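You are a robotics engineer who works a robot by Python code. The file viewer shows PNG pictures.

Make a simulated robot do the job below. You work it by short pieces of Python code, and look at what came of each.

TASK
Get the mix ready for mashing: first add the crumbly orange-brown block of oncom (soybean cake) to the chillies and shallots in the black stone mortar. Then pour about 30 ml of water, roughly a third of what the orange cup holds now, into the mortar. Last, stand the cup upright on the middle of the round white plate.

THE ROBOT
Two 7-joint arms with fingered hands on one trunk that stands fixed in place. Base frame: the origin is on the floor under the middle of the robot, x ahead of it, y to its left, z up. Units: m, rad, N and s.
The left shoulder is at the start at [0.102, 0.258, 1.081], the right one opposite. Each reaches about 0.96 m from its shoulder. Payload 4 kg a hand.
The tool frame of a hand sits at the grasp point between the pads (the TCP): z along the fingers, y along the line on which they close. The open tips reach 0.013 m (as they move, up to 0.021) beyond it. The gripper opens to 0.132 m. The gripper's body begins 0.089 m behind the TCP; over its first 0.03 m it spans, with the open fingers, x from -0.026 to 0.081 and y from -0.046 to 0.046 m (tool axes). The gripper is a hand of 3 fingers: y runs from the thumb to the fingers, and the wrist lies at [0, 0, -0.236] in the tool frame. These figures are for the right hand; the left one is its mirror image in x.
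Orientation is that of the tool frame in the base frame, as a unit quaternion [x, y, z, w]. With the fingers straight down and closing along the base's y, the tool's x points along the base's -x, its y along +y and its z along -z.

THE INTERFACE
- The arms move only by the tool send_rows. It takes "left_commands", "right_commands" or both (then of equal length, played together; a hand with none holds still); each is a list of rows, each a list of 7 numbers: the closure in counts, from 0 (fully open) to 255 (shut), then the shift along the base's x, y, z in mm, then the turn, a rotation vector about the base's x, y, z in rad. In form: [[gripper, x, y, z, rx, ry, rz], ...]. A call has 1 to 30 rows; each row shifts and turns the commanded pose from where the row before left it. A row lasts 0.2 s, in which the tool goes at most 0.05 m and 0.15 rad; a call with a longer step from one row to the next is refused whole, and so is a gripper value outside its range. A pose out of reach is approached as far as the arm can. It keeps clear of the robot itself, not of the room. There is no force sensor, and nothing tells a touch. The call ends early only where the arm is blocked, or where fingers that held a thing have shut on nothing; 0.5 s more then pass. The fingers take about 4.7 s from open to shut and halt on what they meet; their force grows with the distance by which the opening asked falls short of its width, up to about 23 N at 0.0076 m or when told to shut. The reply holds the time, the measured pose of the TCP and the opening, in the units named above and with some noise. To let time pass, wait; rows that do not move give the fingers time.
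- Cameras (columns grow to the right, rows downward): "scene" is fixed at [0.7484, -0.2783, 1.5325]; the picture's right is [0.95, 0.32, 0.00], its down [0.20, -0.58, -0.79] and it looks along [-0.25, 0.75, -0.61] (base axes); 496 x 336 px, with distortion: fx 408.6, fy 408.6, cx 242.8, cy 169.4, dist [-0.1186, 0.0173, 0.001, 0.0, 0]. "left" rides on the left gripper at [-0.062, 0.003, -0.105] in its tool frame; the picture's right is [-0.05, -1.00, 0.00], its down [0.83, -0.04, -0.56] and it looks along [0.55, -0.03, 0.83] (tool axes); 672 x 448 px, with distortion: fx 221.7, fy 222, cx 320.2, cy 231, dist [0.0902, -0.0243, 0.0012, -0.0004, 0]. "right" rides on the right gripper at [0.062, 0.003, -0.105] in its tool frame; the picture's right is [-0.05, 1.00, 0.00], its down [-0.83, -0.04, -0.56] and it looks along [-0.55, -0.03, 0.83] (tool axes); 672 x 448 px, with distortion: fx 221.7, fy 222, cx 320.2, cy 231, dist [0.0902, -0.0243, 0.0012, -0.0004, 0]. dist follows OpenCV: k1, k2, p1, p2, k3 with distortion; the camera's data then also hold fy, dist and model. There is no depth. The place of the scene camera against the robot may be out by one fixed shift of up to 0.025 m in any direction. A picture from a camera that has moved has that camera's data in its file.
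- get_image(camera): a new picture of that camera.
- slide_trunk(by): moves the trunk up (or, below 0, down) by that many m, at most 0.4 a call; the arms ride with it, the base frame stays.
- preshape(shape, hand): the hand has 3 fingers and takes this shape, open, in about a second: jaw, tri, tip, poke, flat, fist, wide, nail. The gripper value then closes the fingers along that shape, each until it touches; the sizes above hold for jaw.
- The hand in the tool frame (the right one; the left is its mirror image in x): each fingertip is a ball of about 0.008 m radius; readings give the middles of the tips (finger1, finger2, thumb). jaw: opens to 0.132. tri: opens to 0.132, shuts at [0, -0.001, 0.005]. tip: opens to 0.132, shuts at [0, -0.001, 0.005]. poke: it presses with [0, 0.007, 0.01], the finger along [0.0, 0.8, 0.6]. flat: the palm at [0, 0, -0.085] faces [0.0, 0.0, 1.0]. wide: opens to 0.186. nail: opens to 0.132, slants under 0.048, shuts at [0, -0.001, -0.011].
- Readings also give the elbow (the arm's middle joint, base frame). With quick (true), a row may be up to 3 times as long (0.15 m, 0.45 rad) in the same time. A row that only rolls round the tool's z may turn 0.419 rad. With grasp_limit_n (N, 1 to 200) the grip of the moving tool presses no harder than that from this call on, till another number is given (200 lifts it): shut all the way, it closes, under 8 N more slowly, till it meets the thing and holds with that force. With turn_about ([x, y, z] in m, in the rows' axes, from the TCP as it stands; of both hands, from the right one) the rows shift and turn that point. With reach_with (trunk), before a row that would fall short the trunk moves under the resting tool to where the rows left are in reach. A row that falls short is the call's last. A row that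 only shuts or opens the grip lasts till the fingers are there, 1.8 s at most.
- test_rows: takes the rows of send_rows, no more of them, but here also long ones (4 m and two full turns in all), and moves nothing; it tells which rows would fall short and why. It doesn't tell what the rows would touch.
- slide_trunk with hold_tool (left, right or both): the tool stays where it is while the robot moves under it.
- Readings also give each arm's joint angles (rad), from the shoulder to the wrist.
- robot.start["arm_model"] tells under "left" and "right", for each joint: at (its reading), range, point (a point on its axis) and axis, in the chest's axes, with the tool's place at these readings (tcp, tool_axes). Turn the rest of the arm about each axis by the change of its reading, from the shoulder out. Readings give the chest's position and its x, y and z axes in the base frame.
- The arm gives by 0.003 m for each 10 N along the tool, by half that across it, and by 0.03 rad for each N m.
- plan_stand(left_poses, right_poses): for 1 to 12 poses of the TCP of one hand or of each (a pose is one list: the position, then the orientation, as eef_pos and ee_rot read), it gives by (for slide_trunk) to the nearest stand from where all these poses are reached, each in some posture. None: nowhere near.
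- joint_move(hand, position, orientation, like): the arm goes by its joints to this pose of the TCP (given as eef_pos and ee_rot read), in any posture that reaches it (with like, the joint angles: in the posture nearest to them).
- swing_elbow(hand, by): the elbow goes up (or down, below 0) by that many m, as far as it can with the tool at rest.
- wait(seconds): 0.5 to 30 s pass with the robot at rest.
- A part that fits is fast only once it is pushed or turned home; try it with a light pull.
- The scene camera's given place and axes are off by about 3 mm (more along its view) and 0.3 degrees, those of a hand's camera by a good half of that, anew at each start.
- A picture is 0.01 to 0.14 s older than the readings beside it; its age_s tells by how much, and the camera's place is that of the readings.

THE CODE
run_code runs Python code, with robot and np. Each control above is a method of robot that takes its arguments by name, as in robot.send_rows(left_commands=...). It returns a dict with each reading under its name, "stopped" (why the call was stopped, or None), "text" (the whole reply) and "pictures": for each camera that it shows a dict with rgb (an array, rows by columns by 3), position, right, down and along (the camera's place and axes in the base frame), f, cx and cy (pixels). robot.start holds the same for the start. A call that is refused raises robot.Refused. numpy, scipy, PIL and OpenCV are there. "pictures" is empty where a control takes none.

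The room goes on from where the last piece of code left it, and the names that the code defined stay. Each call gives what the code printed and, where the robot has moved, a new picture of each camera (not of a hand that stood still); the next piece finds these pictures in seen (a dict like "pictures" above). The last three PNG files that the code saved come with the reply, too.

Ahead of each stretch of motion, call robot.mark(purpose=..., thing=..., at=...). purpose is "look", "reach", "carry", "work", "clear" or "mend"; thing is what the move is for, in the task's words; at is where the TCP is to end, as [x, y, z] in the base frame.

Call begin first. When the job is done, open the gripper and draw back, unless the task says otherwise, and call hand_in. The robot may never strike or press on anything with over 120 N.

Request:
begin()

```text
The code runs in /workdir/runs/start0.
clock: 0.0
left_eef_pos: [0.278, 0.4065, 1.1504]
left_ee_rot: [0.0, 1.0, 0.001, 0.0]
left_opening: 0.1318
left_shape: jaw
left_fingertips: [[-0.0128, 0.0739, 0.0047], [0.011, 0.0743, 0.0055], [0.0002, -0.0753, 0.0035]]
left_joint angles: [1.206, 2.231, -0.267, 2.079, -0.815, 1.962, -1.304]
left_elbow: [-0.0407, 0.5331, 1.2288]
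right_eef_pos: [0.5616, 0.0637, 1.1323]
right_ee_rot: [-0.001, 1.0, -0.001, -0.001]
right_opening: 0.132
right_shape: jaw
right_fingertips: [[0.0116, 0.0741, 0.005], [-0.012, 0.0747, 0.0047], [-0.0004, -0.0748, 0.0035]]
right_joint angles: [2.19, 0.082, -1.192, 1.393, 1.859, -2.011, -0.131]
right_elbow: [0.4184, -0.2549, 1.2016]
trunk travel left (down, up): [-0.129, 0.332]
chest position: [0.0673, 0.002, 1.0899]
chest axes: [[0.9597, -0.0002, -0.2811], [-0.0004, 1.0, -0.0019], [0.2811, 0.002, 0.9597]]
at 0 s; pictures: scene, right, left
```

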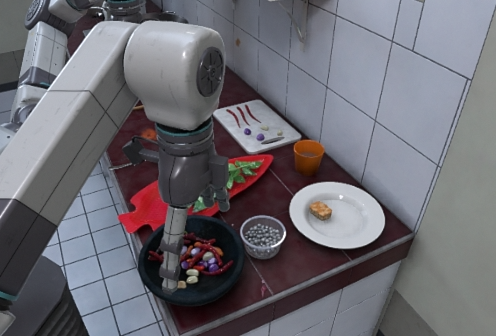

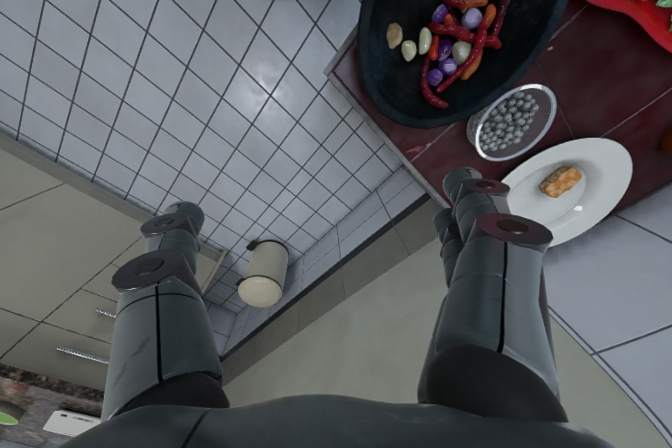

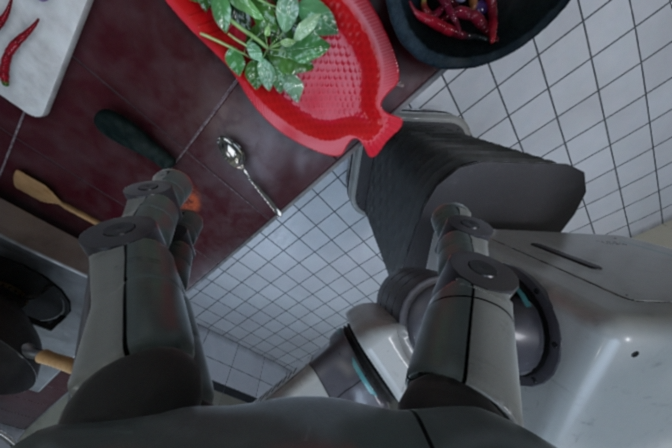

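```python
import cv2, json
from PIL import Image
S=robot.start
print(S.keys())
for k,p in S['pictures'].items():
    print(k,{a:(b if a!='rgb' else b.shape) for a,b in p.items()})
print(S['arm_model'])
def up(p,name,box=None,s=3):
    im=Image.fromarray(p['rgb'])
    if box: im=im.crop(box)
    im=im.resize((im.width*s,im.height*s),Image.BICUBIC); im.save(name)
up(S['pictures']['scene'],'a.png')
up(S['pictures']['right'],'b.png',(330,0,672,260),4)
import os;print(os.getcwd(),os.listdir('.'))
```

```text
dict_keys(['stopped', 'text', 'clock', 'left_eef_pos', 'left_ee_rot', 'left_opening', 'left_shape', 'left_fingertips', 'left_joint angles', 'left_elbow', 'right_eef_pos', 'right_ee_rot', 'right_opening', 'right_shape', 'right_fingertips', 'right_joint angles', 'right_elbow', 'trunk travel left (down, up)', 'chest position', 'chest axes', 'pictures', 'arm_model'])
scene {'position': array([ 0.7484, -0.2783,  1.5325]), 'right': array([0.9483, 0.3175, 0.    ]), 'down': array([ 0.1952, -0.583 , -0.7887]), 'along': array([-0.2504,  0.7479, -0.6148]), 'f': 408.6, 'cx': 242.8, 'cy': 169.4, 'fy': 408.6, 'dist': array([-0.1186,  0.0173,  0.001 ,  0.    ,  0.    ]), 'model': 'radial', 'age_s': 0.073, 'rgb': (336, 496, 3)}
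right {'position': array([0.5007, 0.0664, 1.2384]), 'right': array([0.0505, 0.9987, 0.    ]), 'down': array([ 0.8306, -0.042 ,  0.5553]), 'along': array([ 0.5546, -0.0281, -0.8316]), 'f': 221.7, 'cx': 320.2, 'cy': 231.0, 'fy': 222.0, 'dist': array([ 0.0902, -0.0243,  0.0012, -0.0004,  0.    ]), 'model': 'radial', 'age_s': 0.021, 'rgb': (448, 672, 3)}
left {'position': array([0.3382, 0.4082, 1.2562]), 'right': array([ 0.0534, -0.9986, -0.001 ]), 'down': array([-0.8304, -0.045 ,  0.5554]), 'along': array([-0.5545, -0.0289, -0.8317]), 'f': 221.7, 'cx': 320.2, 'cy': 231.0, 'fy': 222.0, 'dist': array([ 0.0902, -0.0243,  0.0012, -0.0004,  0.    ]), 'model': 'radial', 'age_s': 0.035, 'rgb': (448, 672, 3)}
{'left': {'at': [1.20602, 2.22983, -0.26651, 2.07904, -0.81455, 1.96245, -1.30463], 'range': [[-1.15192, 2.96706], [-0.40143, 2.56563], [-2.56563, 2.56563], [0.03491, 2.51327], [-2.86234, 2.86234], [-2.00713, 2.00713], [-3.00197, 3.00197]], 'point': [[0.0355, 0.1825, 0.0004], [0.0355, 0.2561, 0.0005], [-0.0229, 0.3366, 0.0227], [-0.1424, 0.5294, 0.1006], [-0.061, 0.5244, 0.193], [0.1118, 0.3996, 0.3445], [0.1274, 0.3999, 0.2918]], 'axis': [[0.0005, -1.0, -0.0019], [0.3531, -0.0015, 0.9356], [0.5734, -0.7899, -0.2177], [0.6202, 0.5921, -0.5146], [-0.7467, 0.2446, -0.6186], [0.2508, 0.9648, 0.0788], [-0.2844, -0.0044, 0.9587]], 'slides': [False, False, False, False, False, False, False], 'tcp': [0.179, 0.4007, 0.1179], 'tool_axes': [[-0.9587, -0.0003, -0.2844], [-0.0015, 1.0, 0.0042], [0.2844, 0.0044, -0.9587]]}, 'right': {'at': [2.19004, 0.08186, -1.19206, 1.3926, 1.85878, -2.01079, -0.13107], 'range': [[-1.15192, 2.96706], [-0.40143, 2.56563], [-2.56563, 2.56563], [0.03491, 2.51327], [-2.86234, 2.86234], [-2.00713, 2.00713], [-3.00197, 3.00197]], 'point': [[0.0357, -0.1867, -0.0003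], [0.0358, -0.2603, -0.0004], [0.1182, -0.2687, 0.0588], [0.3058, -0.2591, 0.208], [0.3307, -0.1601, 0.277], [0.3905, 0.0584, 0.4077], [0.4061, 0.0585, 0.355]], 'axis': [[0.0005, -1.0, -0.0019], [0.5836, 0.0018, -0.812], [0.8094, -0.0824, 0.5815], [-0.5666, -0.3702, 0.7361], [-0.0087, 0.896, 0.444], [0.9509, -0.1299, 0.2808], [0.2836, 0.0026, -0.959]], 'slides': [False, False, False, False, False, False, False], 'tcp': [0.4575, 0.059, 0.181], 'tool_axes': [[-0.959, -0.0007, -0.2836], [-0.0014, 1.0, 0.0023], [0.2836, 0.0026, -0.959]]}}
/workdir/runs/start0 ['now.json', '.link', '.new', 'a.png', '.mark', '.shown', 'printed.txt', 'pics', 'b.png']
at 0 s; pictures: a.png, b.png
```

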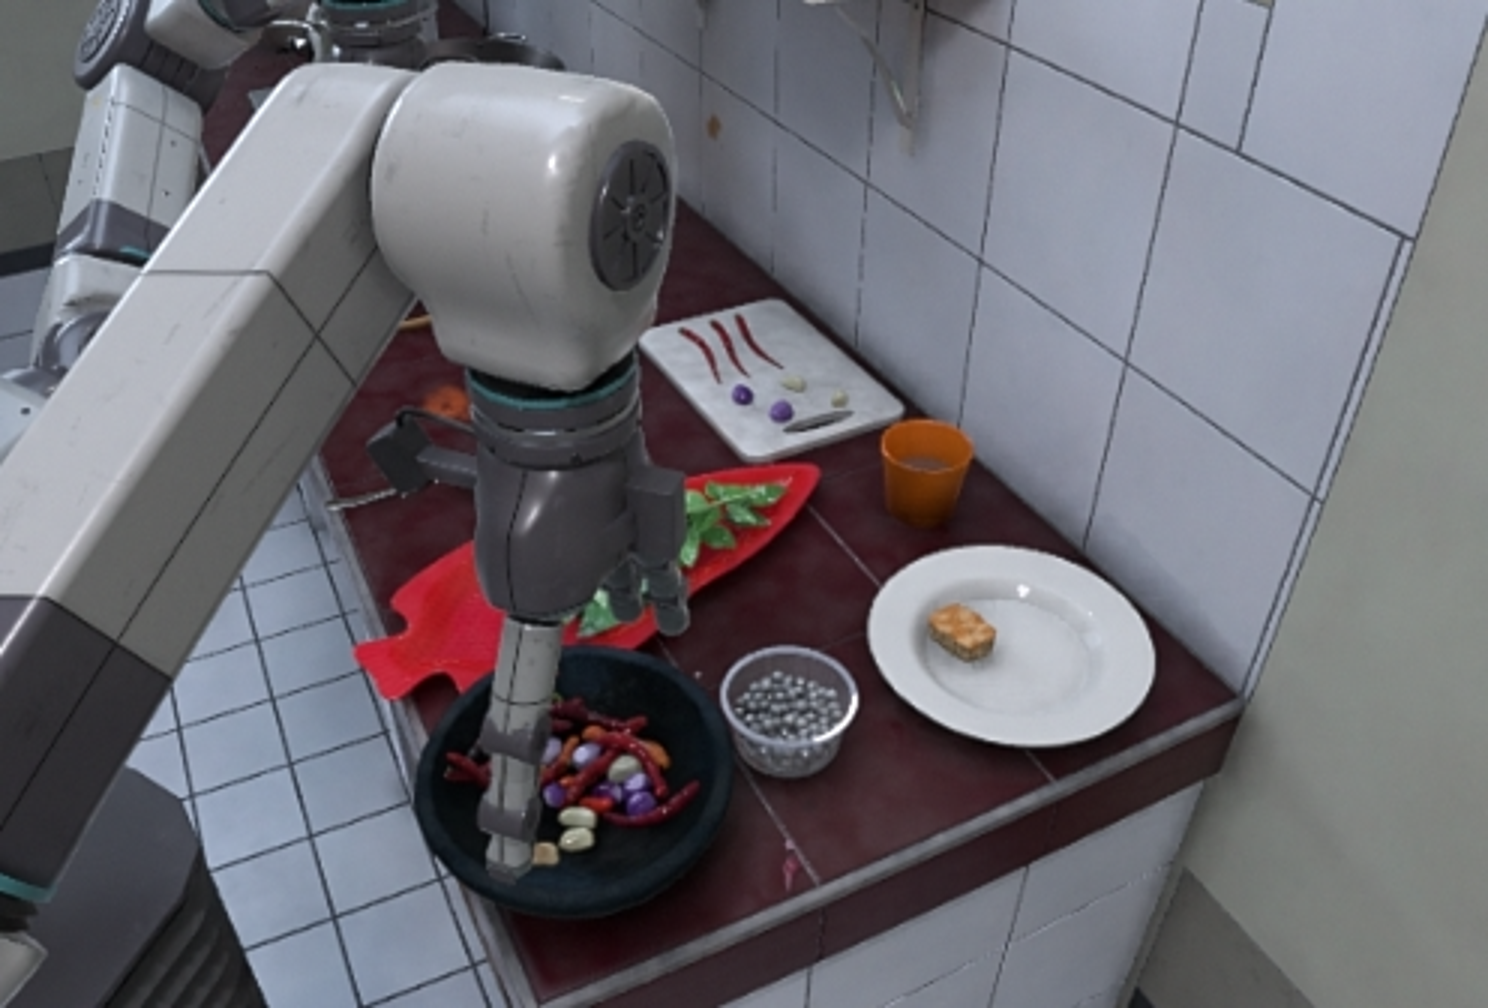

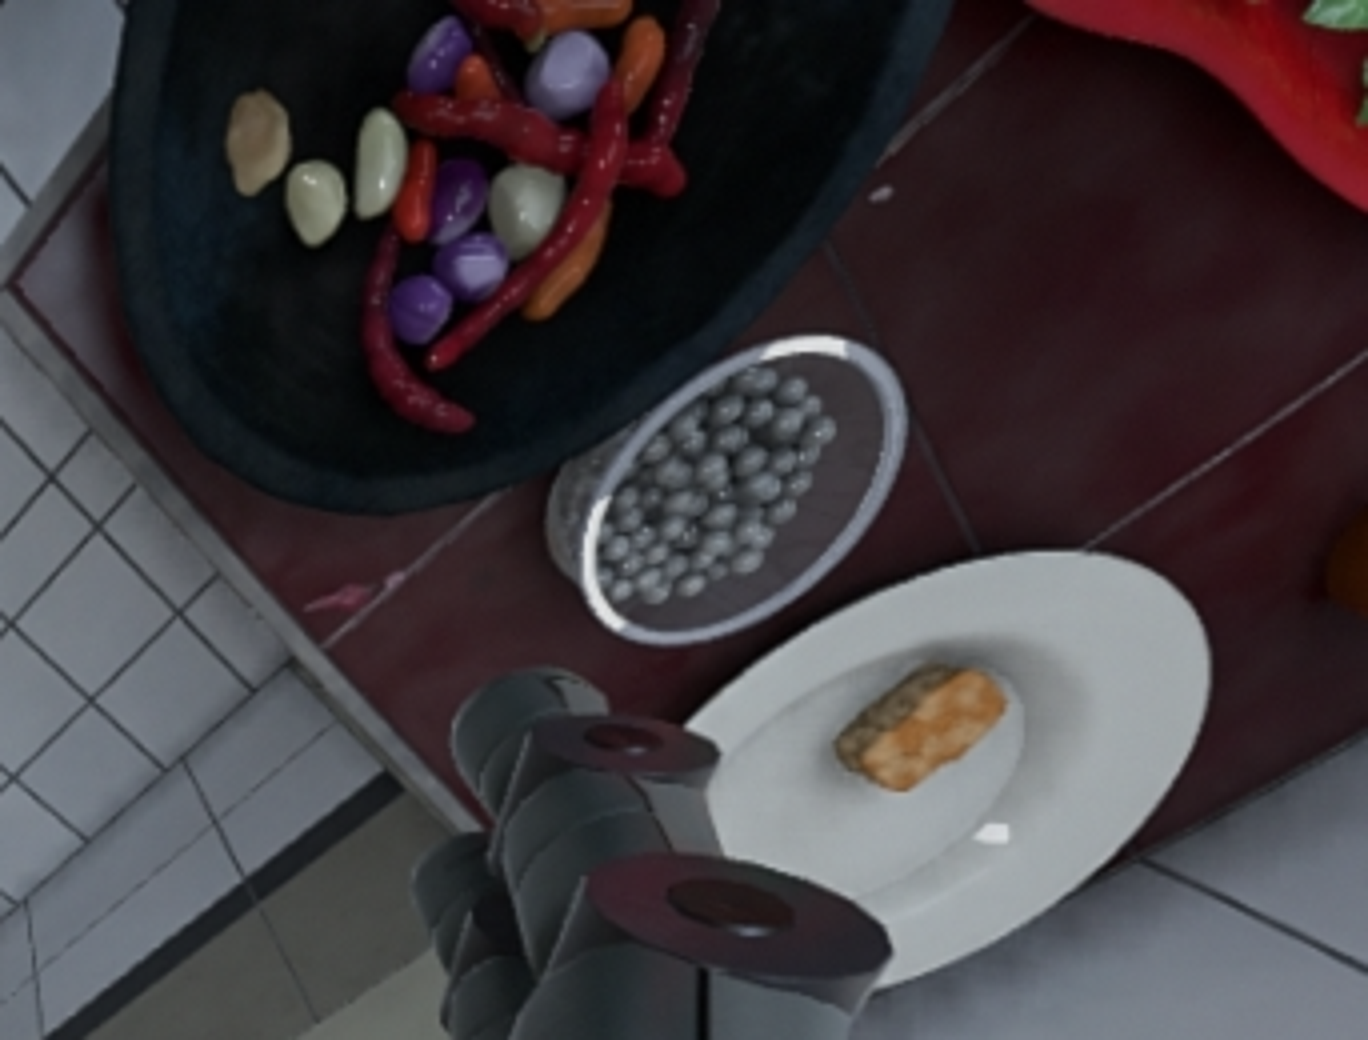

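```python
from scipy.spatial.transform import Rotation as Rot
from scipy.optimize import least_squares
def grab(cam,n=6):
    ps=[robot.get_image(camera=cam)['pictures'][cam] for i in range(n)]
    p=dict(ps[-1]); p['rgb']=np.mean([q['rgb'].astype(float) for q in ps],0).round().astype(np.uint8)
    for k in ['position','right','down','along']: p[k]=np.mean([q[k] for q in ps],0)
    return p
def K(p): return np.array([[p['f'],0,p['cx']],[0,p['fy'],p['cy']],[0,0,1.]])
def RM(p):
    M=np.array([p['right'],p['down'],p['along']]).T
    u,s,v=np.linalg.svd(M); return u@v
def ray(p,uv):
    uv=np.array(uv,float).reshape(-1,1,2)
    n=cv2.undistortPointsIter(uv,K(p),np.array(p['dist']),None,None,(3,100,1e-10)).reshape(-1,2)
    d=np.c_[n,np.ones(len(n))]@RM(p).T
    d/=np.linalg.norm(d,axis=1)[:,None]
    return d[0] if len(d)==1 else d
def proj(p,X):
    X=np.array(X,float).reshape(-1,3)
    c=(X-p['position'])@RM(p)
    uv,_=cv2.projectPoints(c,np.zeros(3),np.zeros(3),K(p),np.array(p['dist']))
    uv=uv.reshape(-1,2)
    return uv[0] if len(uv)==1 else uv
def onz(p,uv,z):
    d=np.atleast_2d(ray(p,uv)); t=(z-p['position'][2])/d[:,2]
    r=p['position']+d*t[:,None]
    return r[0] if len(r)==1 else r
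def tri(obs):
    A=np.zeros((3,3));b=np.zeros(3)
    for p,uv in obs:
        d=ray(p,uv);M=np.eye(3)-np.outer(d,d);A+=M;b+=M@p['position']
    X=np.linalg.solve(A,b)
    return X,[np.round(proj(p,X)-uv,1) for p,uv in obs]
def zoom(p,name,box,s=6,pts=None,grid=10,gam=1.0):
    x0,y0,x1,y1=box
    im=p['rgb'][y0:y1,x0:x1]
    if gam!=1: im=(255*(im/255.)**gam).astype(np.uint8)
    im=cv2.resize(im,None,fx=s,fy=s,interpolation=cv2.INTER_CUBIC).copy()
    T=lambda u,v:(int(round((u-x0+.5)*s-.5)),int(round((v-y0+.5)*s-.5)))
    if grid:
        for u in range((x0//grid+1)*grid,x1,grid):
            a=T(u,y0)[0]; cv2.line(im,(a,0),(a,8),(255,255,0),1); cv2.putText(im,str(u),(a-12,20),0,0.38,(255,255,0),1)
            for v in range((y0//grid+1)*grid,y1,grid):
                cv2.circle(im,T(u,v),1,(0,255,255),-1)
        for v in range((y0//grid+1)*grid,y1,grid):
            a=T(x0,v)[1]; cv2.line(im,(0,a),(8,a),(255,255,0),1); cv2.putText(im,str(v),(10,a+4),0,0.38,(255,255,0),1)
    if pts is not None:
        for u,v in np.array(pts).reshape(-1,2):
            if abs(u)<5000 and abs(v)<5000: cv2.circle(im,T(u,v),1,(0,255,0),-1)
    Image.fromarray(im).save(name)
np.set_printoptions(precision=4,suppress=True)
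s0=grab('scene',10);r0=grab('right');l0=grab('left')
zoom(s0,'a.png',(270,125,400,260),8)
zoom(s0,'b.png',(120,180,300,336),7,gam=0.7)
zoom(r0,'c.png',(310,0,672,260),4,grid=20,gam=0.7)
print(robot.get_image(camera='scene')['text'])
```

```text
taken
at 0 s; pictures: a.png, b.png, c.png
```

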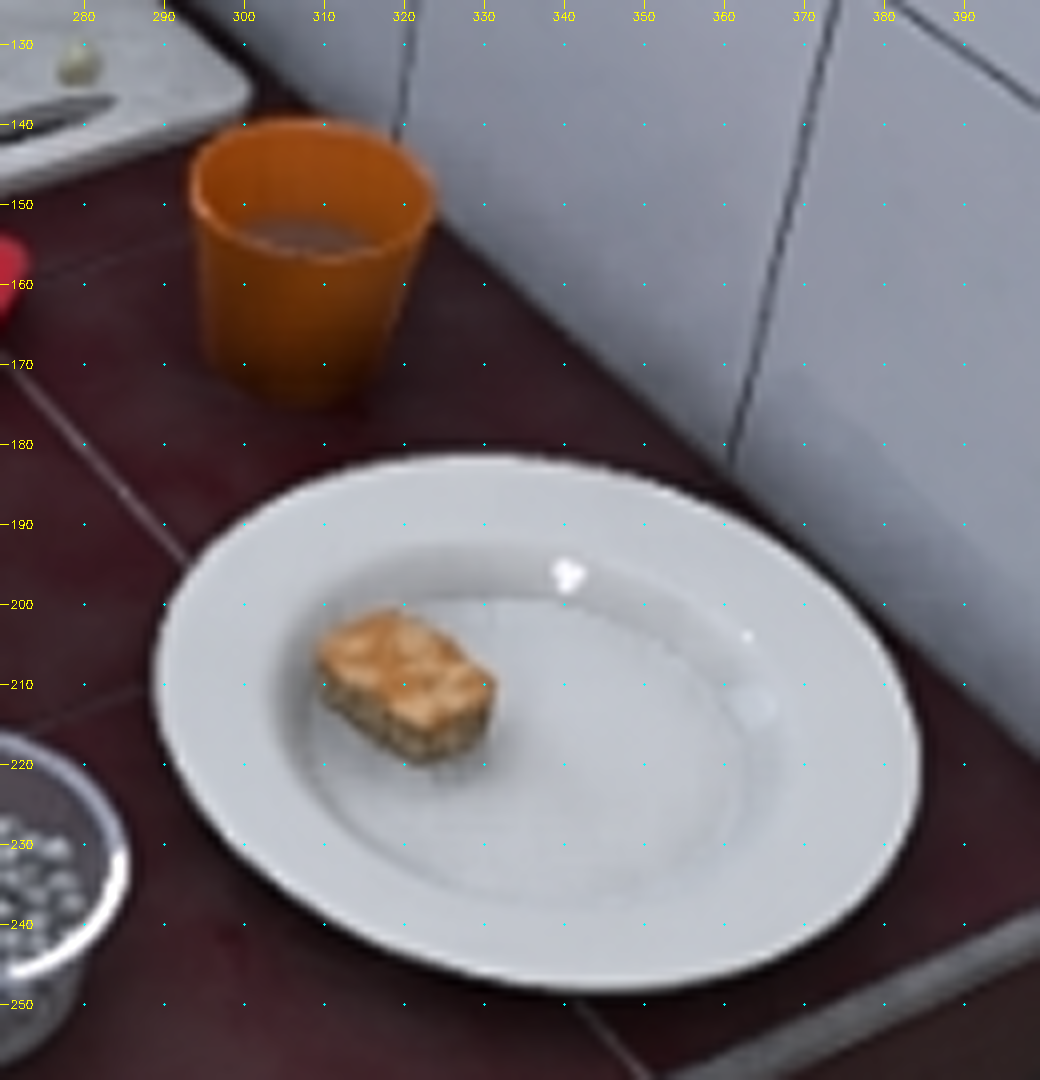

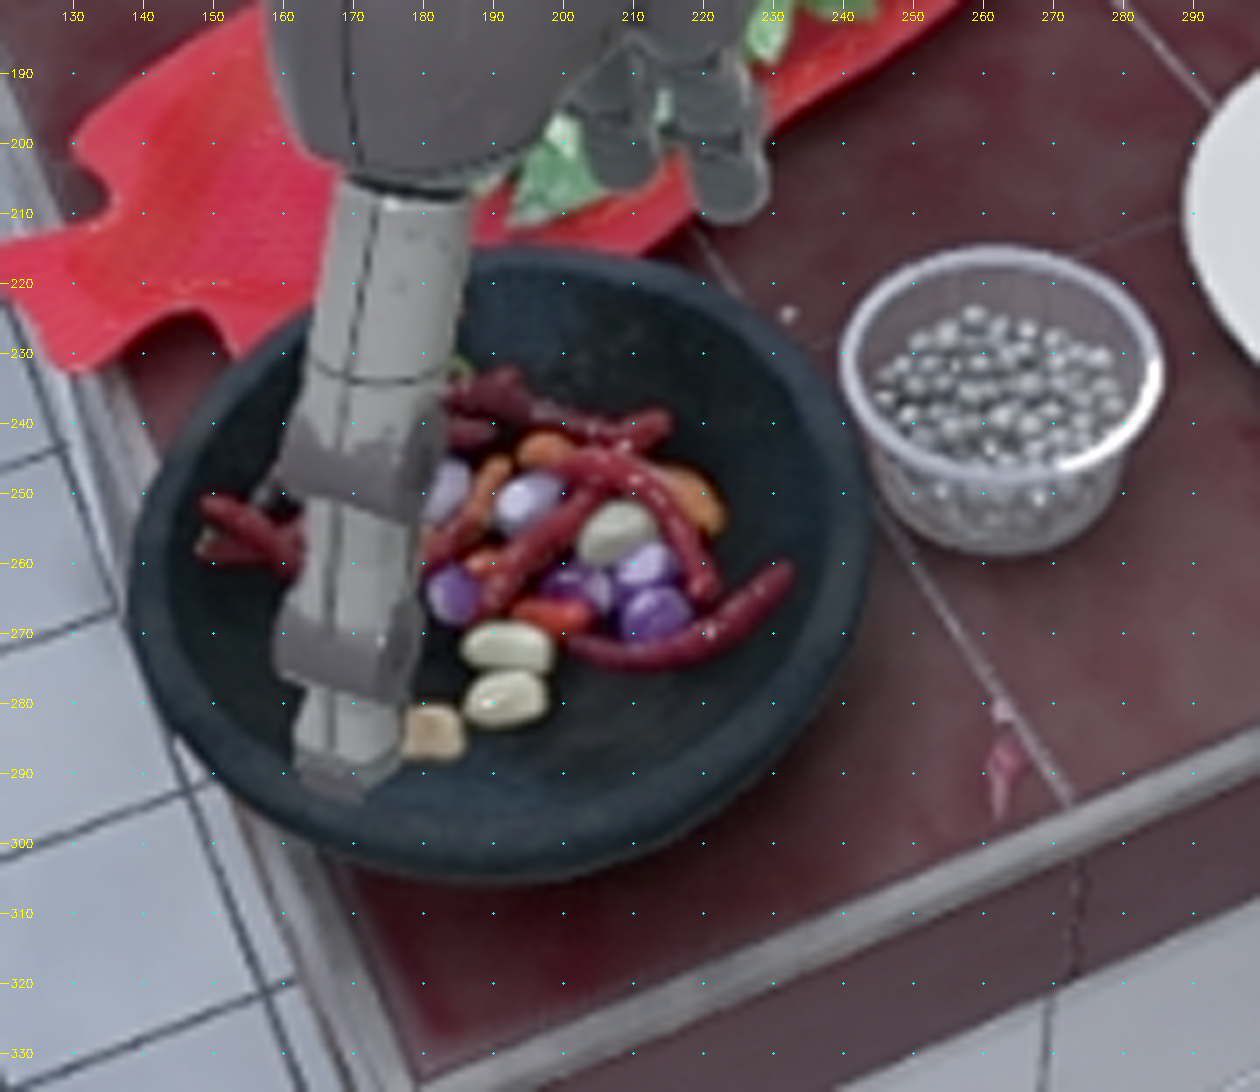

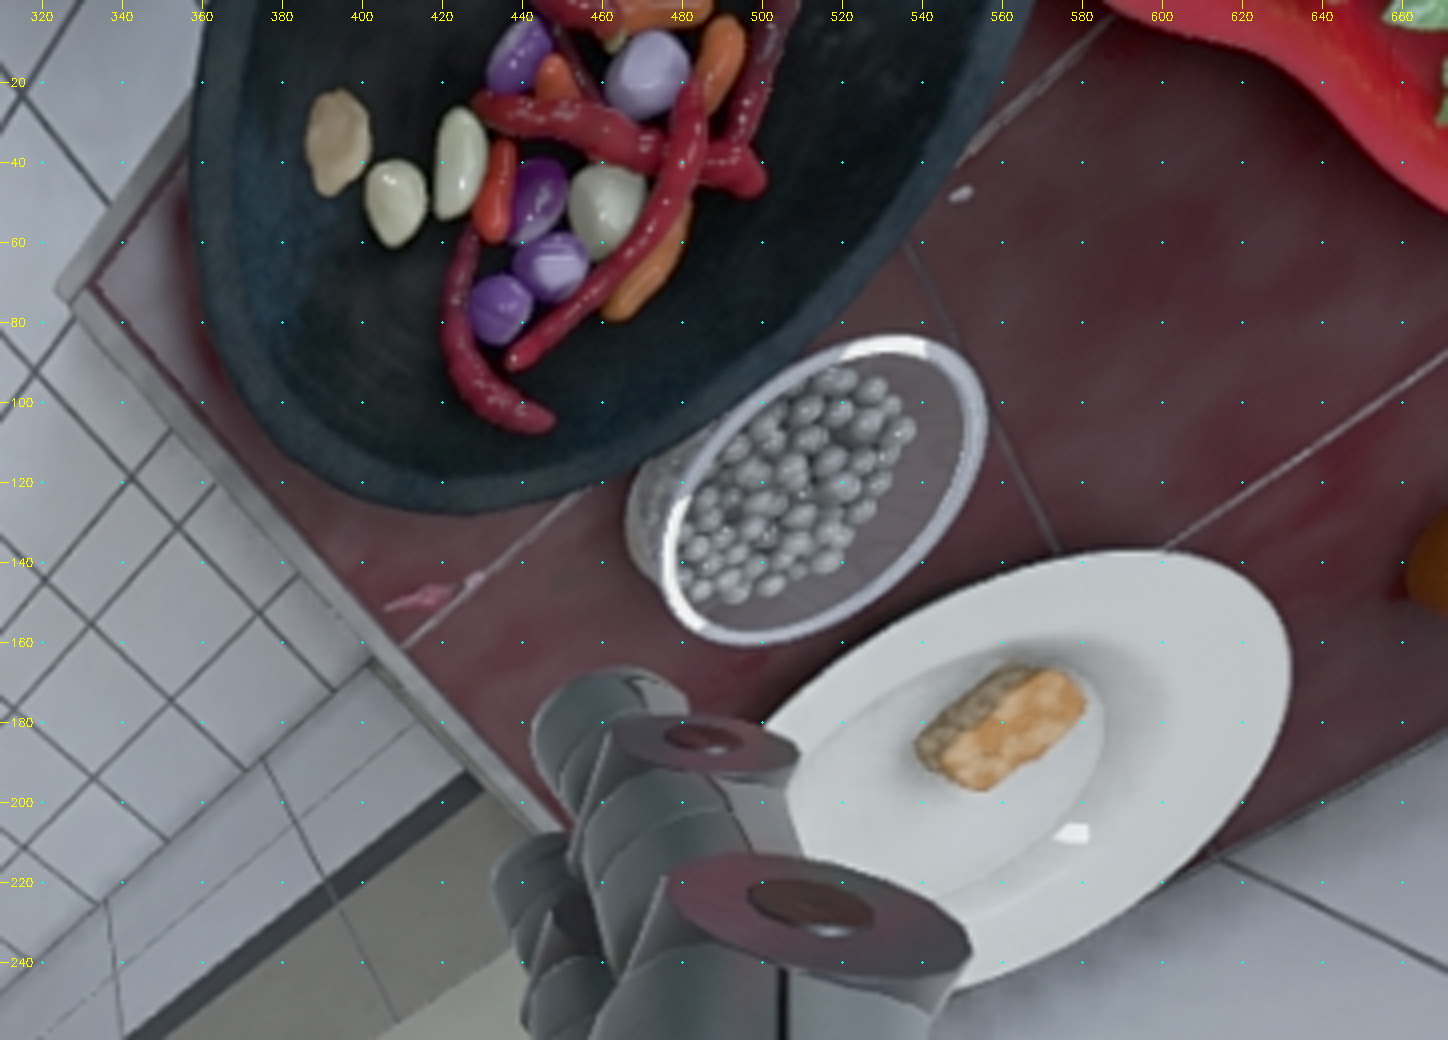

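```python
pairs={'speck':((232.2,224.4),(549.7,47.6)),'pink':((263,288.7),(416.5,148.8)),'pink2':((262.8,281),(428.3,144)),'grout':((272.8,294),(410.3,161.5)),
'gar1':((192,279.3),(408.4,49.5)),'gar2':((192.2,272),(424.5,40)),'sh':((213.2,267.3),(434.5,77)),'chtip':((232,260.7),(446,104.5)),'onc':((320.5,208),(563.5,181.5)),
'corner':((181,332.5),(332,70.5))}
for k,(a,b) in pairs.items(): print(k,tri([(s0,a),(r0,b)]))
Rr=Rot.from_quat(S['right_ee_rot'])
tips=Rr.apply(S['right_fingertips'])+S['right_eef_pos']
print(tips,proj(s0,tips),proj(r0,tips))
zoom(l0,'a.png',(0,0,336,260),4,grid=20,gam=0.7)
zoom(l0,'b.png',(300,0,600,200),4,grid=20,gam=0.7)
zoom(s0,'c.png',(95,85,310,240),6,gam=0.7)
```

```text
speck (array([0.4872, 0.4195, 0.7742]), [array([ 0.5, -0.7]), array([-1.5, -0.5])])
pink (array([0.6207, 0.2453, 0.7852]), [array([ 0.5, -0.5]), array([-0.6, -0.5])])
pink2 (array([0.6141, 0.2664, 0.7831]), [array([ 0.5, -0.5]), array([-0.6, -0.4])])
grout (array([0.6445, 0.2385, 0.785 ]), [array([ 0.4, -0.4]), array([-0.5, -0.3])])
gar1 (array([0.477 , 0.1927, 0.8219]), [array([-0.1,  0. ]), array([0.1, 0.2])])
gar2 (array([0.4679, 0.2142, 0.817 ]), [array([ 0.1, -0. ]), array([-0.1, -0.1])])
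sh (array([0.5102, 0.234 , 0.8274]), [array([ 0.3, -0.2]), array([-0.4, -0.4])])
chtip (array([0.5455, 0.2556, 0.8383]), [array([ 0.2, -0.2]), array([-0.3, -0.2])])
onc (array([0.6952, 0.5176, 0.8086]), [array([ 0.3, -1.3]), array([-2.6, -0.5])])
corner (array([0.4942, 0.0872, 0.7879]), [array([-1.1,  0.3]), array([0.8, 1.4])])
[[ 0.5498  0.1378  1.1272]
 [ 0.5734  0.1384  1.1274]
 [ 0.5621 -0.0111  1.1289]] [[205.2169 195.0601]
 [220.1025 198.0311]
 [167.8077 272.5034]] [[463.6993 184.4541]
 [451.9621 223.7017]
 [187.0646 219.4467]]
at 0 s; pictures: a.png, b.png, c.png
```

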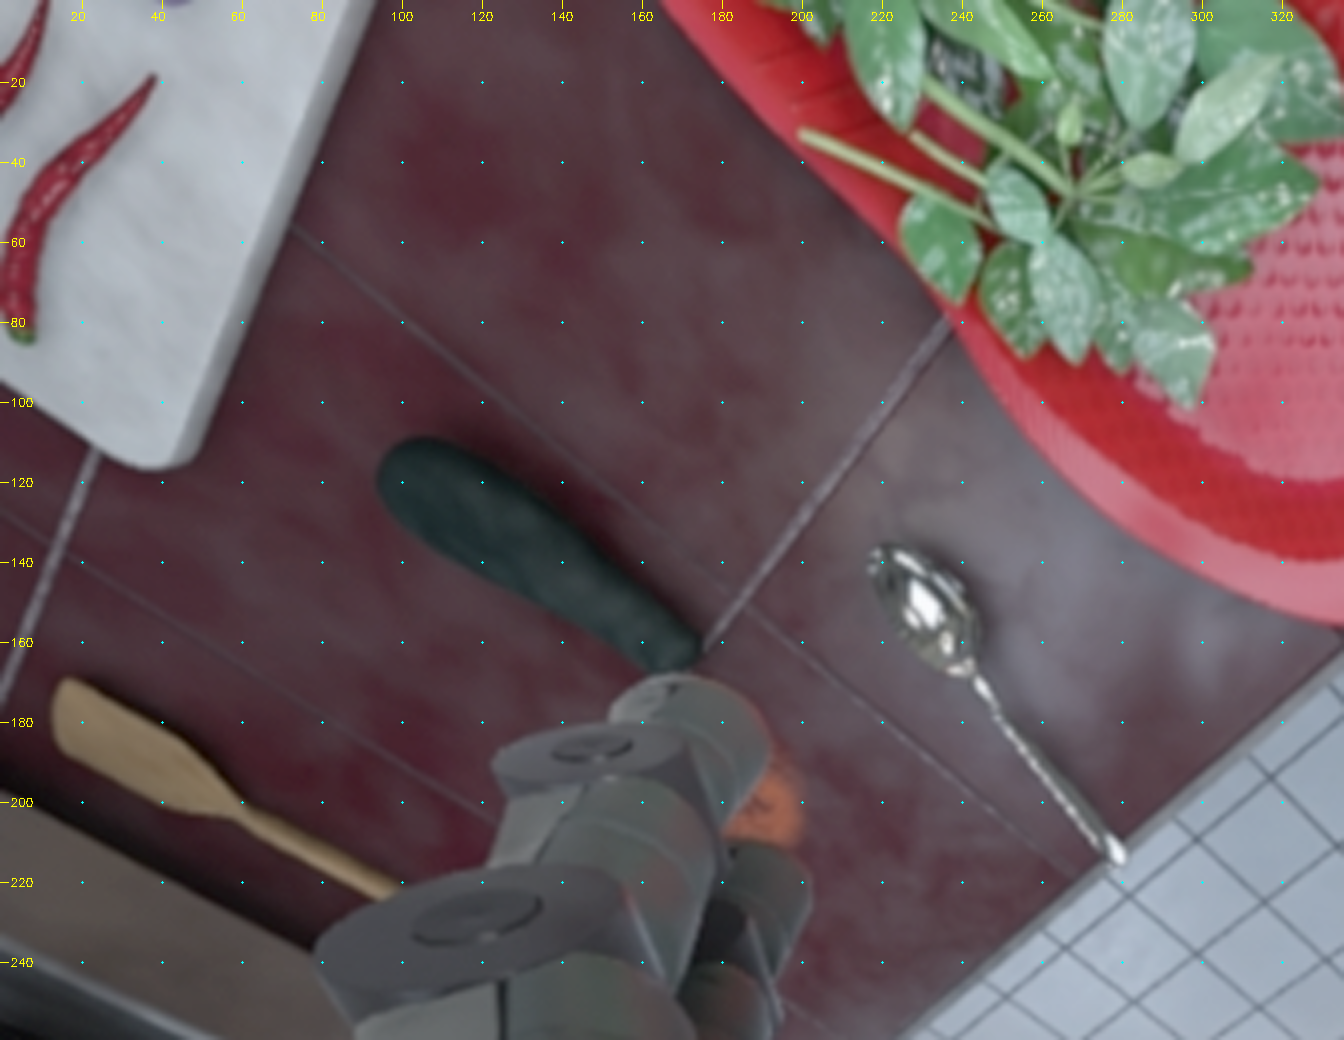

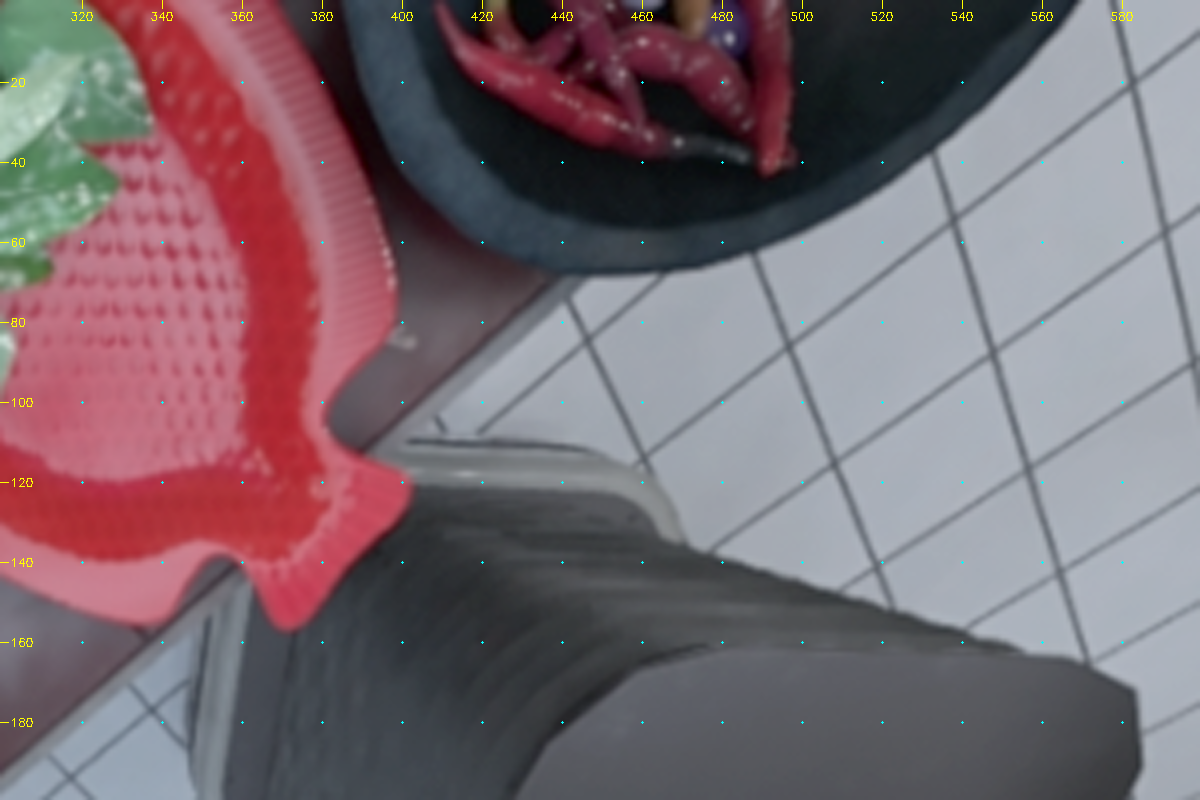

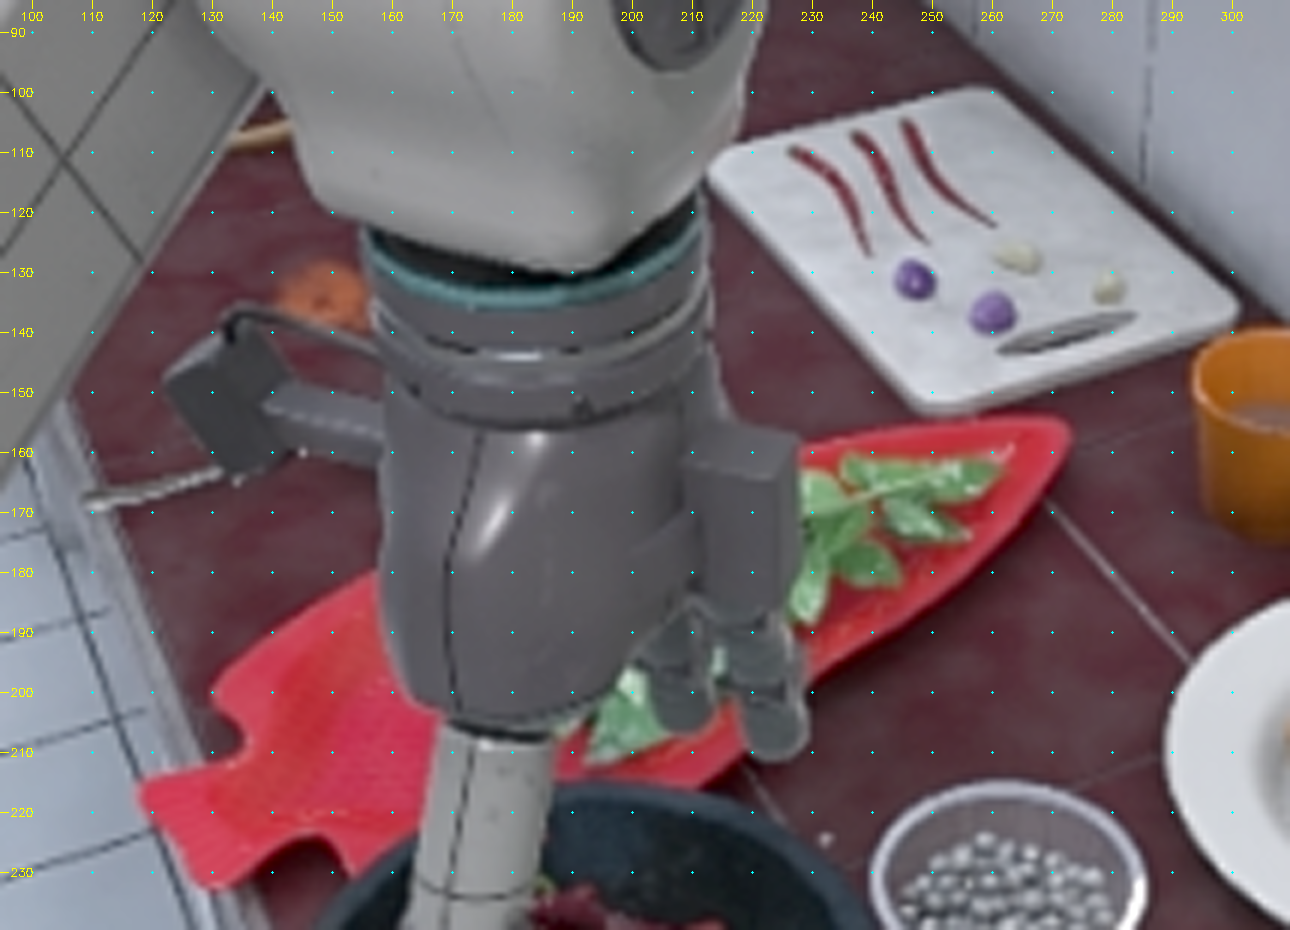

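```python
feat={k:[('s0',a),('r0',b)] for k,(a,b) in pairs.items() if k not in('corner',)}
feat.update({'spoonend':[('s0',(109.5,168.5)),('l0',(280,215))],
'chA':[('s0',(239.5,127)),('l0',(38,18.5))],'chB':[('s0',(226.5,109.8)),('l0',(5,84))],
'tail1':[('s0',(118,216.5)),('l0',(371.5,156))],'tail2':[('s0',(129.5,232)),('l0',(402,120.5))],
'stain':[('s0',(148.5,134.7)),('l0',(189,201))],'chend':[('s0',(149,251.5)),('l0',(492,41.5))]})
cams={'s0':s0,'r0':r0,'l0':l0}
ontable=['speck','pink','pink2','grout','stain']
fixed=[('s0',tips[0],(208.3,201.8),1),('s0',tips[1],(223.5,205.7),1),('s0',tips[2],(168.3,286.5),1.5)]
def adj(p,dx,dr,local=False):
    q=dict(p); M=RM(p)
    if local: dx=M@dx; dr=M@dr
    M=Rot.from_rotvec(dr).as_matrix()@M
    q['position']=p['position']+dx; q['right'],q['down'],q['along']=M.T
    return q
def BA(feat,cams,fixed,ontable,verbose=True):
    names=list(feat)
    X0=[tri([(cams[c],uv) for c,uv in feat[k]])[0] for k in names]
    def cc(x): return {k:adj(p,*{'s':(x[0:3],x[3:6],False),'r':(x[6:9],x[9:12],True),'l':(x[12:15],x[15:18],True)}[k[0]]) for k,p in cams.items()}
    def res(x):
        C=cc(x);X=x[19:].reshape(-1,3);r=[x[0:3]/0.015,x[3:6]/0.004,x[6:9]/0.0015,x[9:12]/0.003,x[12:15]/0.0015,x[15:18]/0.003]
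        for k,P in zip(names,X):
            for c,uv in feat[k]: r.append((proj(C[c],P)-uv)/0.7)
            if k in ontable: r.append([(P[2]-x[18])/0.001])
        for c,P,uv,sg in fixed: r.append((proj(C[c],P)-uv)/sg)
        return np.concatenate(r)
    o=least_squares(res,np.r_[np.zeros(18),0.79,np.ravel(X0)],loss='soft_l1')
    x=o.x;C=cc(x);P=dict(zip(names,x[19:].reshape(-1,3)))
    sd=np.sqrt(np.diag(np.linalg.inv(o.jac.T@o.jac)))
    if verbose:
        print(x[:19],sd[:19])
        for k in names: print(k,P[k],[np.round(proj(C[c],P[k])-uv,1) for c,uv in feat[k]])
        for c,Q,uv,sg in fixed: print(proj(C[c],Q)-uv)
    return x[:19],C,P
cal,C,P=BA(feat,cams,fixed,ontable)
```

```text
[-0.0134  0.0214 -0.008   0.0001  0.0006  0.0003  0.0011  0.0013  0.0004
 -0.0017  0.0004  0.0014  0.0003  0.0006  0.0004 -0.0012  0.0007  0.0006
  0.8221] [0.0025 0.0038 0.0053 0.0032 0.0036 0.0029 0.0017 0.0018 0.0014 0.0033
 0.0027 0.0032 0.0015 0.0015 0.0015 0.003  0.0029 0.0027 0.0058]
speck [0.4917 0.3873 0.8221] [array([-0.1, -0.1]), array([-0.,  0.])]
pink [0.6141 0.2336 0.8222] [array([0.1, 0.1]), array([ 0. , -0.1])]
pink2 [0.6077 0.2523 0.8221] [array([-0.1, -0. ]), array([-0. ,  0.1])]
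grout [0.6362 0.2273 0.8221] [array([-0.1,  0.1]), array([0.1, 0.1])]
gar1 [0.4813 0.1821 0.8621] [array([-0.2,  0.1]), array([0.1, 0.1])]
gar2 [0.4734 0.2013 0.8589] [array([ 0., -0.]), array([-0., -0.])]
sh [0.5119 0.2201 0.8672] [array([ 0., -0.]), array([-0., -0.])]
chtip [0.5441 0.2405 0.8757] [array([-0.4,  0.4]), array([0.3, 0.2])]
onc [0.6842 0.4897 0.8419] [array([ 0.1, -0.3]), array([-0.1, -0.1])]
spoonend [0.0839 0.4853 0.8188] [array([-0.1, -0. ]), array([-0. , -0.1])]
chA [0.3751 0.7827 0.8373] [array([-0.,  0.]), array([-0., -0.])]
chB [0.2958 0.8796 0.8336] [array([ 0.1, -0.1]), array([0., 0.])]
tail1 [0.2281 0.308  0.8382] [array([-0.1, -0. ]), array([-0. , -0.1])]
tail2 [0.2865 0.2697 0.8427] [array([0.9, 0.1]), array([0.2, 0.4])]
stain [0.1085 0.6722 0.8221] [array([0. , 0.1]), array([-0.,  0.])]
chend [0.3799 0.2002 0.8872] [array([-0.1, -0. ]), array([-0., -0.])]
[-0.2497  0.5237]
[ 0.0853 -0.2147]
[ 1.1447 -1.2469]
at 0 s; pictures: none, as the robot has not moved
```

```python
s=C['s0'];r=C['r0'];l=C['l0'];zt=cal[18]
def circ(c,rad,n=120):
    a=np.linspace(0,2*np.pi,n,endpoint=False); return np.c_[c[0]+rad*np.cos(a),c[1]+rad*np.sin(a),np.full(n,c[2])]
def fitcirc(obs,x0,z=None):
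    def res(x):
        zz=x[2] if z is None else z
        out=[]
        for p,uv in obs:
            Q=np.atleast_2d(onz(p,uv,zz)); out.append(np.linalg.norm(Q[:,:2]-x[:2],axis=1)-x[3])
        if z is not None: out.append([x[2]-z])
        return np.concatenate(out)
    o=least_squares(res,x0); return o.x,np.round(o.fun*1000,1)
def Z(pts,box,sc): return (np.array(pts,float)+.5)/sc-.5+box[:2]
bs=(270,125);br=(310,0);bm=(120,180)
print('plate',fitcirc([(s,Z([(152,680),(190,562),(300,481),(480,453),(640,475),(800,550),(922,760),(860,900),(750,968),(600,992),(400,950),(230,835)],bs,8)),(r,Z([(765,722),(900,622),(1050,557),(1140,549),(1250,585),(1291,670),(1240,818),(1100,930),(975,985)],br,4))],[.7,.48,.84,.12]))
print('plate floor',fitcirc([(s,Z([(305,730),(340,810),(450,885),(570,905),(700,865),(745,770),(690,665),(600,615),(500,597)],bs,8)),(r,Z([(1103,740),(1070,805),(1000,865),(1085,675),(900,700),(830,755)],br,4))],[.7,.48,.84,.12]))
print('mortar',fitcirc([(s,Z([(128,590),(180,425),(290,320),(560,247),(720,285),(830,390),(873,530),(820,700),(680,830),(500,878),(330,845),(190,735)],bm,7)),(r,Z([(205,20),(188,180),(215,350),(300,468),(450,515),(620,470),(800,340),(930,200),(1025,20)],br,4)),(l,Z([(350,30),(385,150),(480,243),(620,274),(800,235),(950,140),(1070,15)],(300,0),4))],[.45,.22,.89,.12]))
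print('bowl',fitcirc([(s,Z([(838,360),(890,278),(1000,245),(1110,280),(1164,370),(1110,455),(1000,485),(885,445)],bm,7)),(r,Z([(900,335),(987,420),(920,565),(750,645),(662,555),(730,410)],br,4))],[.55,.33,.87,.05]))
cuprim=Z([(191,185),(215,138),(295,117),(385,137),(435,195),(405,243),(330,259),(240,240)],bs,8)
for z in [.89,.90,.91,.92]: print('cuprim',fitcirc([(s,cuprim)],[.6,.65,z,.04],z))
print('cupbase',fitcirc([(s,Z([(207,360),(240,395),(305,412),(360,398),(383,365)],bs,8)),(r,Z([(1405,565),(1415,595),(1440,613),(1420,535)],br,4))],[.6,.65,zt,.03],zt))
print('wall',onz(s,Z([(180,0),(440,218),(730,475),(1035,758)],bs,8),zt),onz(r,Z([(1215,858),(1440,735)],br,4),zt))
onc_s=Z([(316,655),(390,607),(497,683),(428,730)],bs,8);onc_r=Z([(1040,665),(1090,700),(985,793),(938,758)],br,4)
for a,b in zip(onc_s,onc_r): print(tri([(s,a),(r,b)]))
print(onz(s,onc_s,.843),onz(r,onc_r,.843))
print('edge',onz(s,[(181,332),(412,233),(107,160)],zt))
zoom(s0,'a.png',(280,128,340,185),16,grid=5,gam=0.7)
zoom(s0,'b.png',(180,0,496,170),4,grid=20)
```

```text
plate (array([0.7238, 0.4806, 0.8501, 0.1153]), array([-0.4, -0.4, -0.4, -2.7, -1.4,  0.2, -1.6, -1. ,  0.8,  1.7,  0.2,
       -1.7,  0.7, -0.3,  1.6,  0.1, -0.8,  0.1,  5.5,  1.3, -1.5]))
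plate floor (array([0.7236, 0.4783, 0.8334, 0.0654]), array([ 1.5,  1.8,  2.3,  2.1,  1.6, -0.2, -0.2, -1.3, -1.8,  1.6,  0.3,
       -1.5,  3.4, -3.2, -6.4]))
mortar (array([0.4615, 0.2291, 0.8747, 0.1133]), array([-3.5, -2.1,  1.2,  5.4,  4. , -3.4, -5.7, -2.6,  3.9,  5.2,  1.2,
       -4.3,  0.6,  2.2,  3.8,  2. , -2.1, -4.8, -4.3,  1.3,  4. ,  2.9,
        3.5, -1.5, -5.8, -3. ,  0.3,  1.7]))
bowl (array([0.5787, 0.3452, 0.8704, 0.0508]), array([ 0.4, -0.8,  0.3, -0.6, -0.2, -0.3,  0.7,  0.3, -1. , -0.3,  1.8,
       -0.2, -1.4,  1.5]))
cuprim (array([0.6154, 0.6624, 0.89  , 0.0419]), array([-0.5,  0.1,  0.4, -0.1, -0.5,  0.4, -0. ,  0.2,  0. ]))
cuprim (array([0.6173, 0.6479, 0.9   , 0.0413]), array([-0.5,  0.1,  0.4, -0.1, -0.5,  0.4, -0. ,  0.2,  0. ]))
cuprim (array([0.6192, 0.6334, 0.91  , 0.0406]), array([-0.5,  0.1,  0.4, -0.1, -0.5,  0.4, -0. ,  0.2,  0. ]))
cuprim (array([0.621 , 0.6189, 0.92  , 0.04  ]), array([-0.5,  0.1,  0.4, -0.1, -0.4,  0.4, -0. ,  0.2,  0. ]))
cupbase (array([0.6154, 0.6608, 0.8221, 0.0328]), array([-0.7,  2. ,  3.8,  2.2, -0.7, -2.1, -3.1,  1.5, -2.9,  0. ]))
wall [[0.5251 0.8749 0.8221]
 [0.6518 0.7557 0.8221]
 [0.7706 0.6383 0.8221]
 [0.8755 0.5304 0.8221]] [[0.7701 0.6421 0.8221]
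 [0.7077 0.7049 0.8221]]
(array([0.6565, 0.4856, 0.8415]), [array([-0. ,  0.1]), array([0.2, 0. ])])
(array([0.6741, 0.5156, 0.8405]), [array([-0.,  0.]), array([0.1, 0. ])])
(array([0.7117, 0.4838, 0.8495]), [array([ 0.1, -0.5]), array([-0.9, -0.2])])
(array([0.6952, 0.4604, 0.8456]), [array([ 0.1, -0.2]), array([-0.3, -0.1])])
[[0.6567 0.4842 0.843 ]
 [0.6743 0.5129 0.843 ]
 [0.7115 0.4892 0.843 ]
 [0.695  0.4625 0.843 ]] [[0.6558 0.4837 0.843 ]
 [0.673  0.5126 0.843 ]
 [0.7157 0.4924 0.843 ]
 [0.6966 0.4637 0.843 ]]
edge [[0.4959 0.0901 0.8221]
 [0.9077 0.4923 0.8221]
 [0.0574 0.5144 0.8221]]
at 0 s; pictures: a.png, b.png
```

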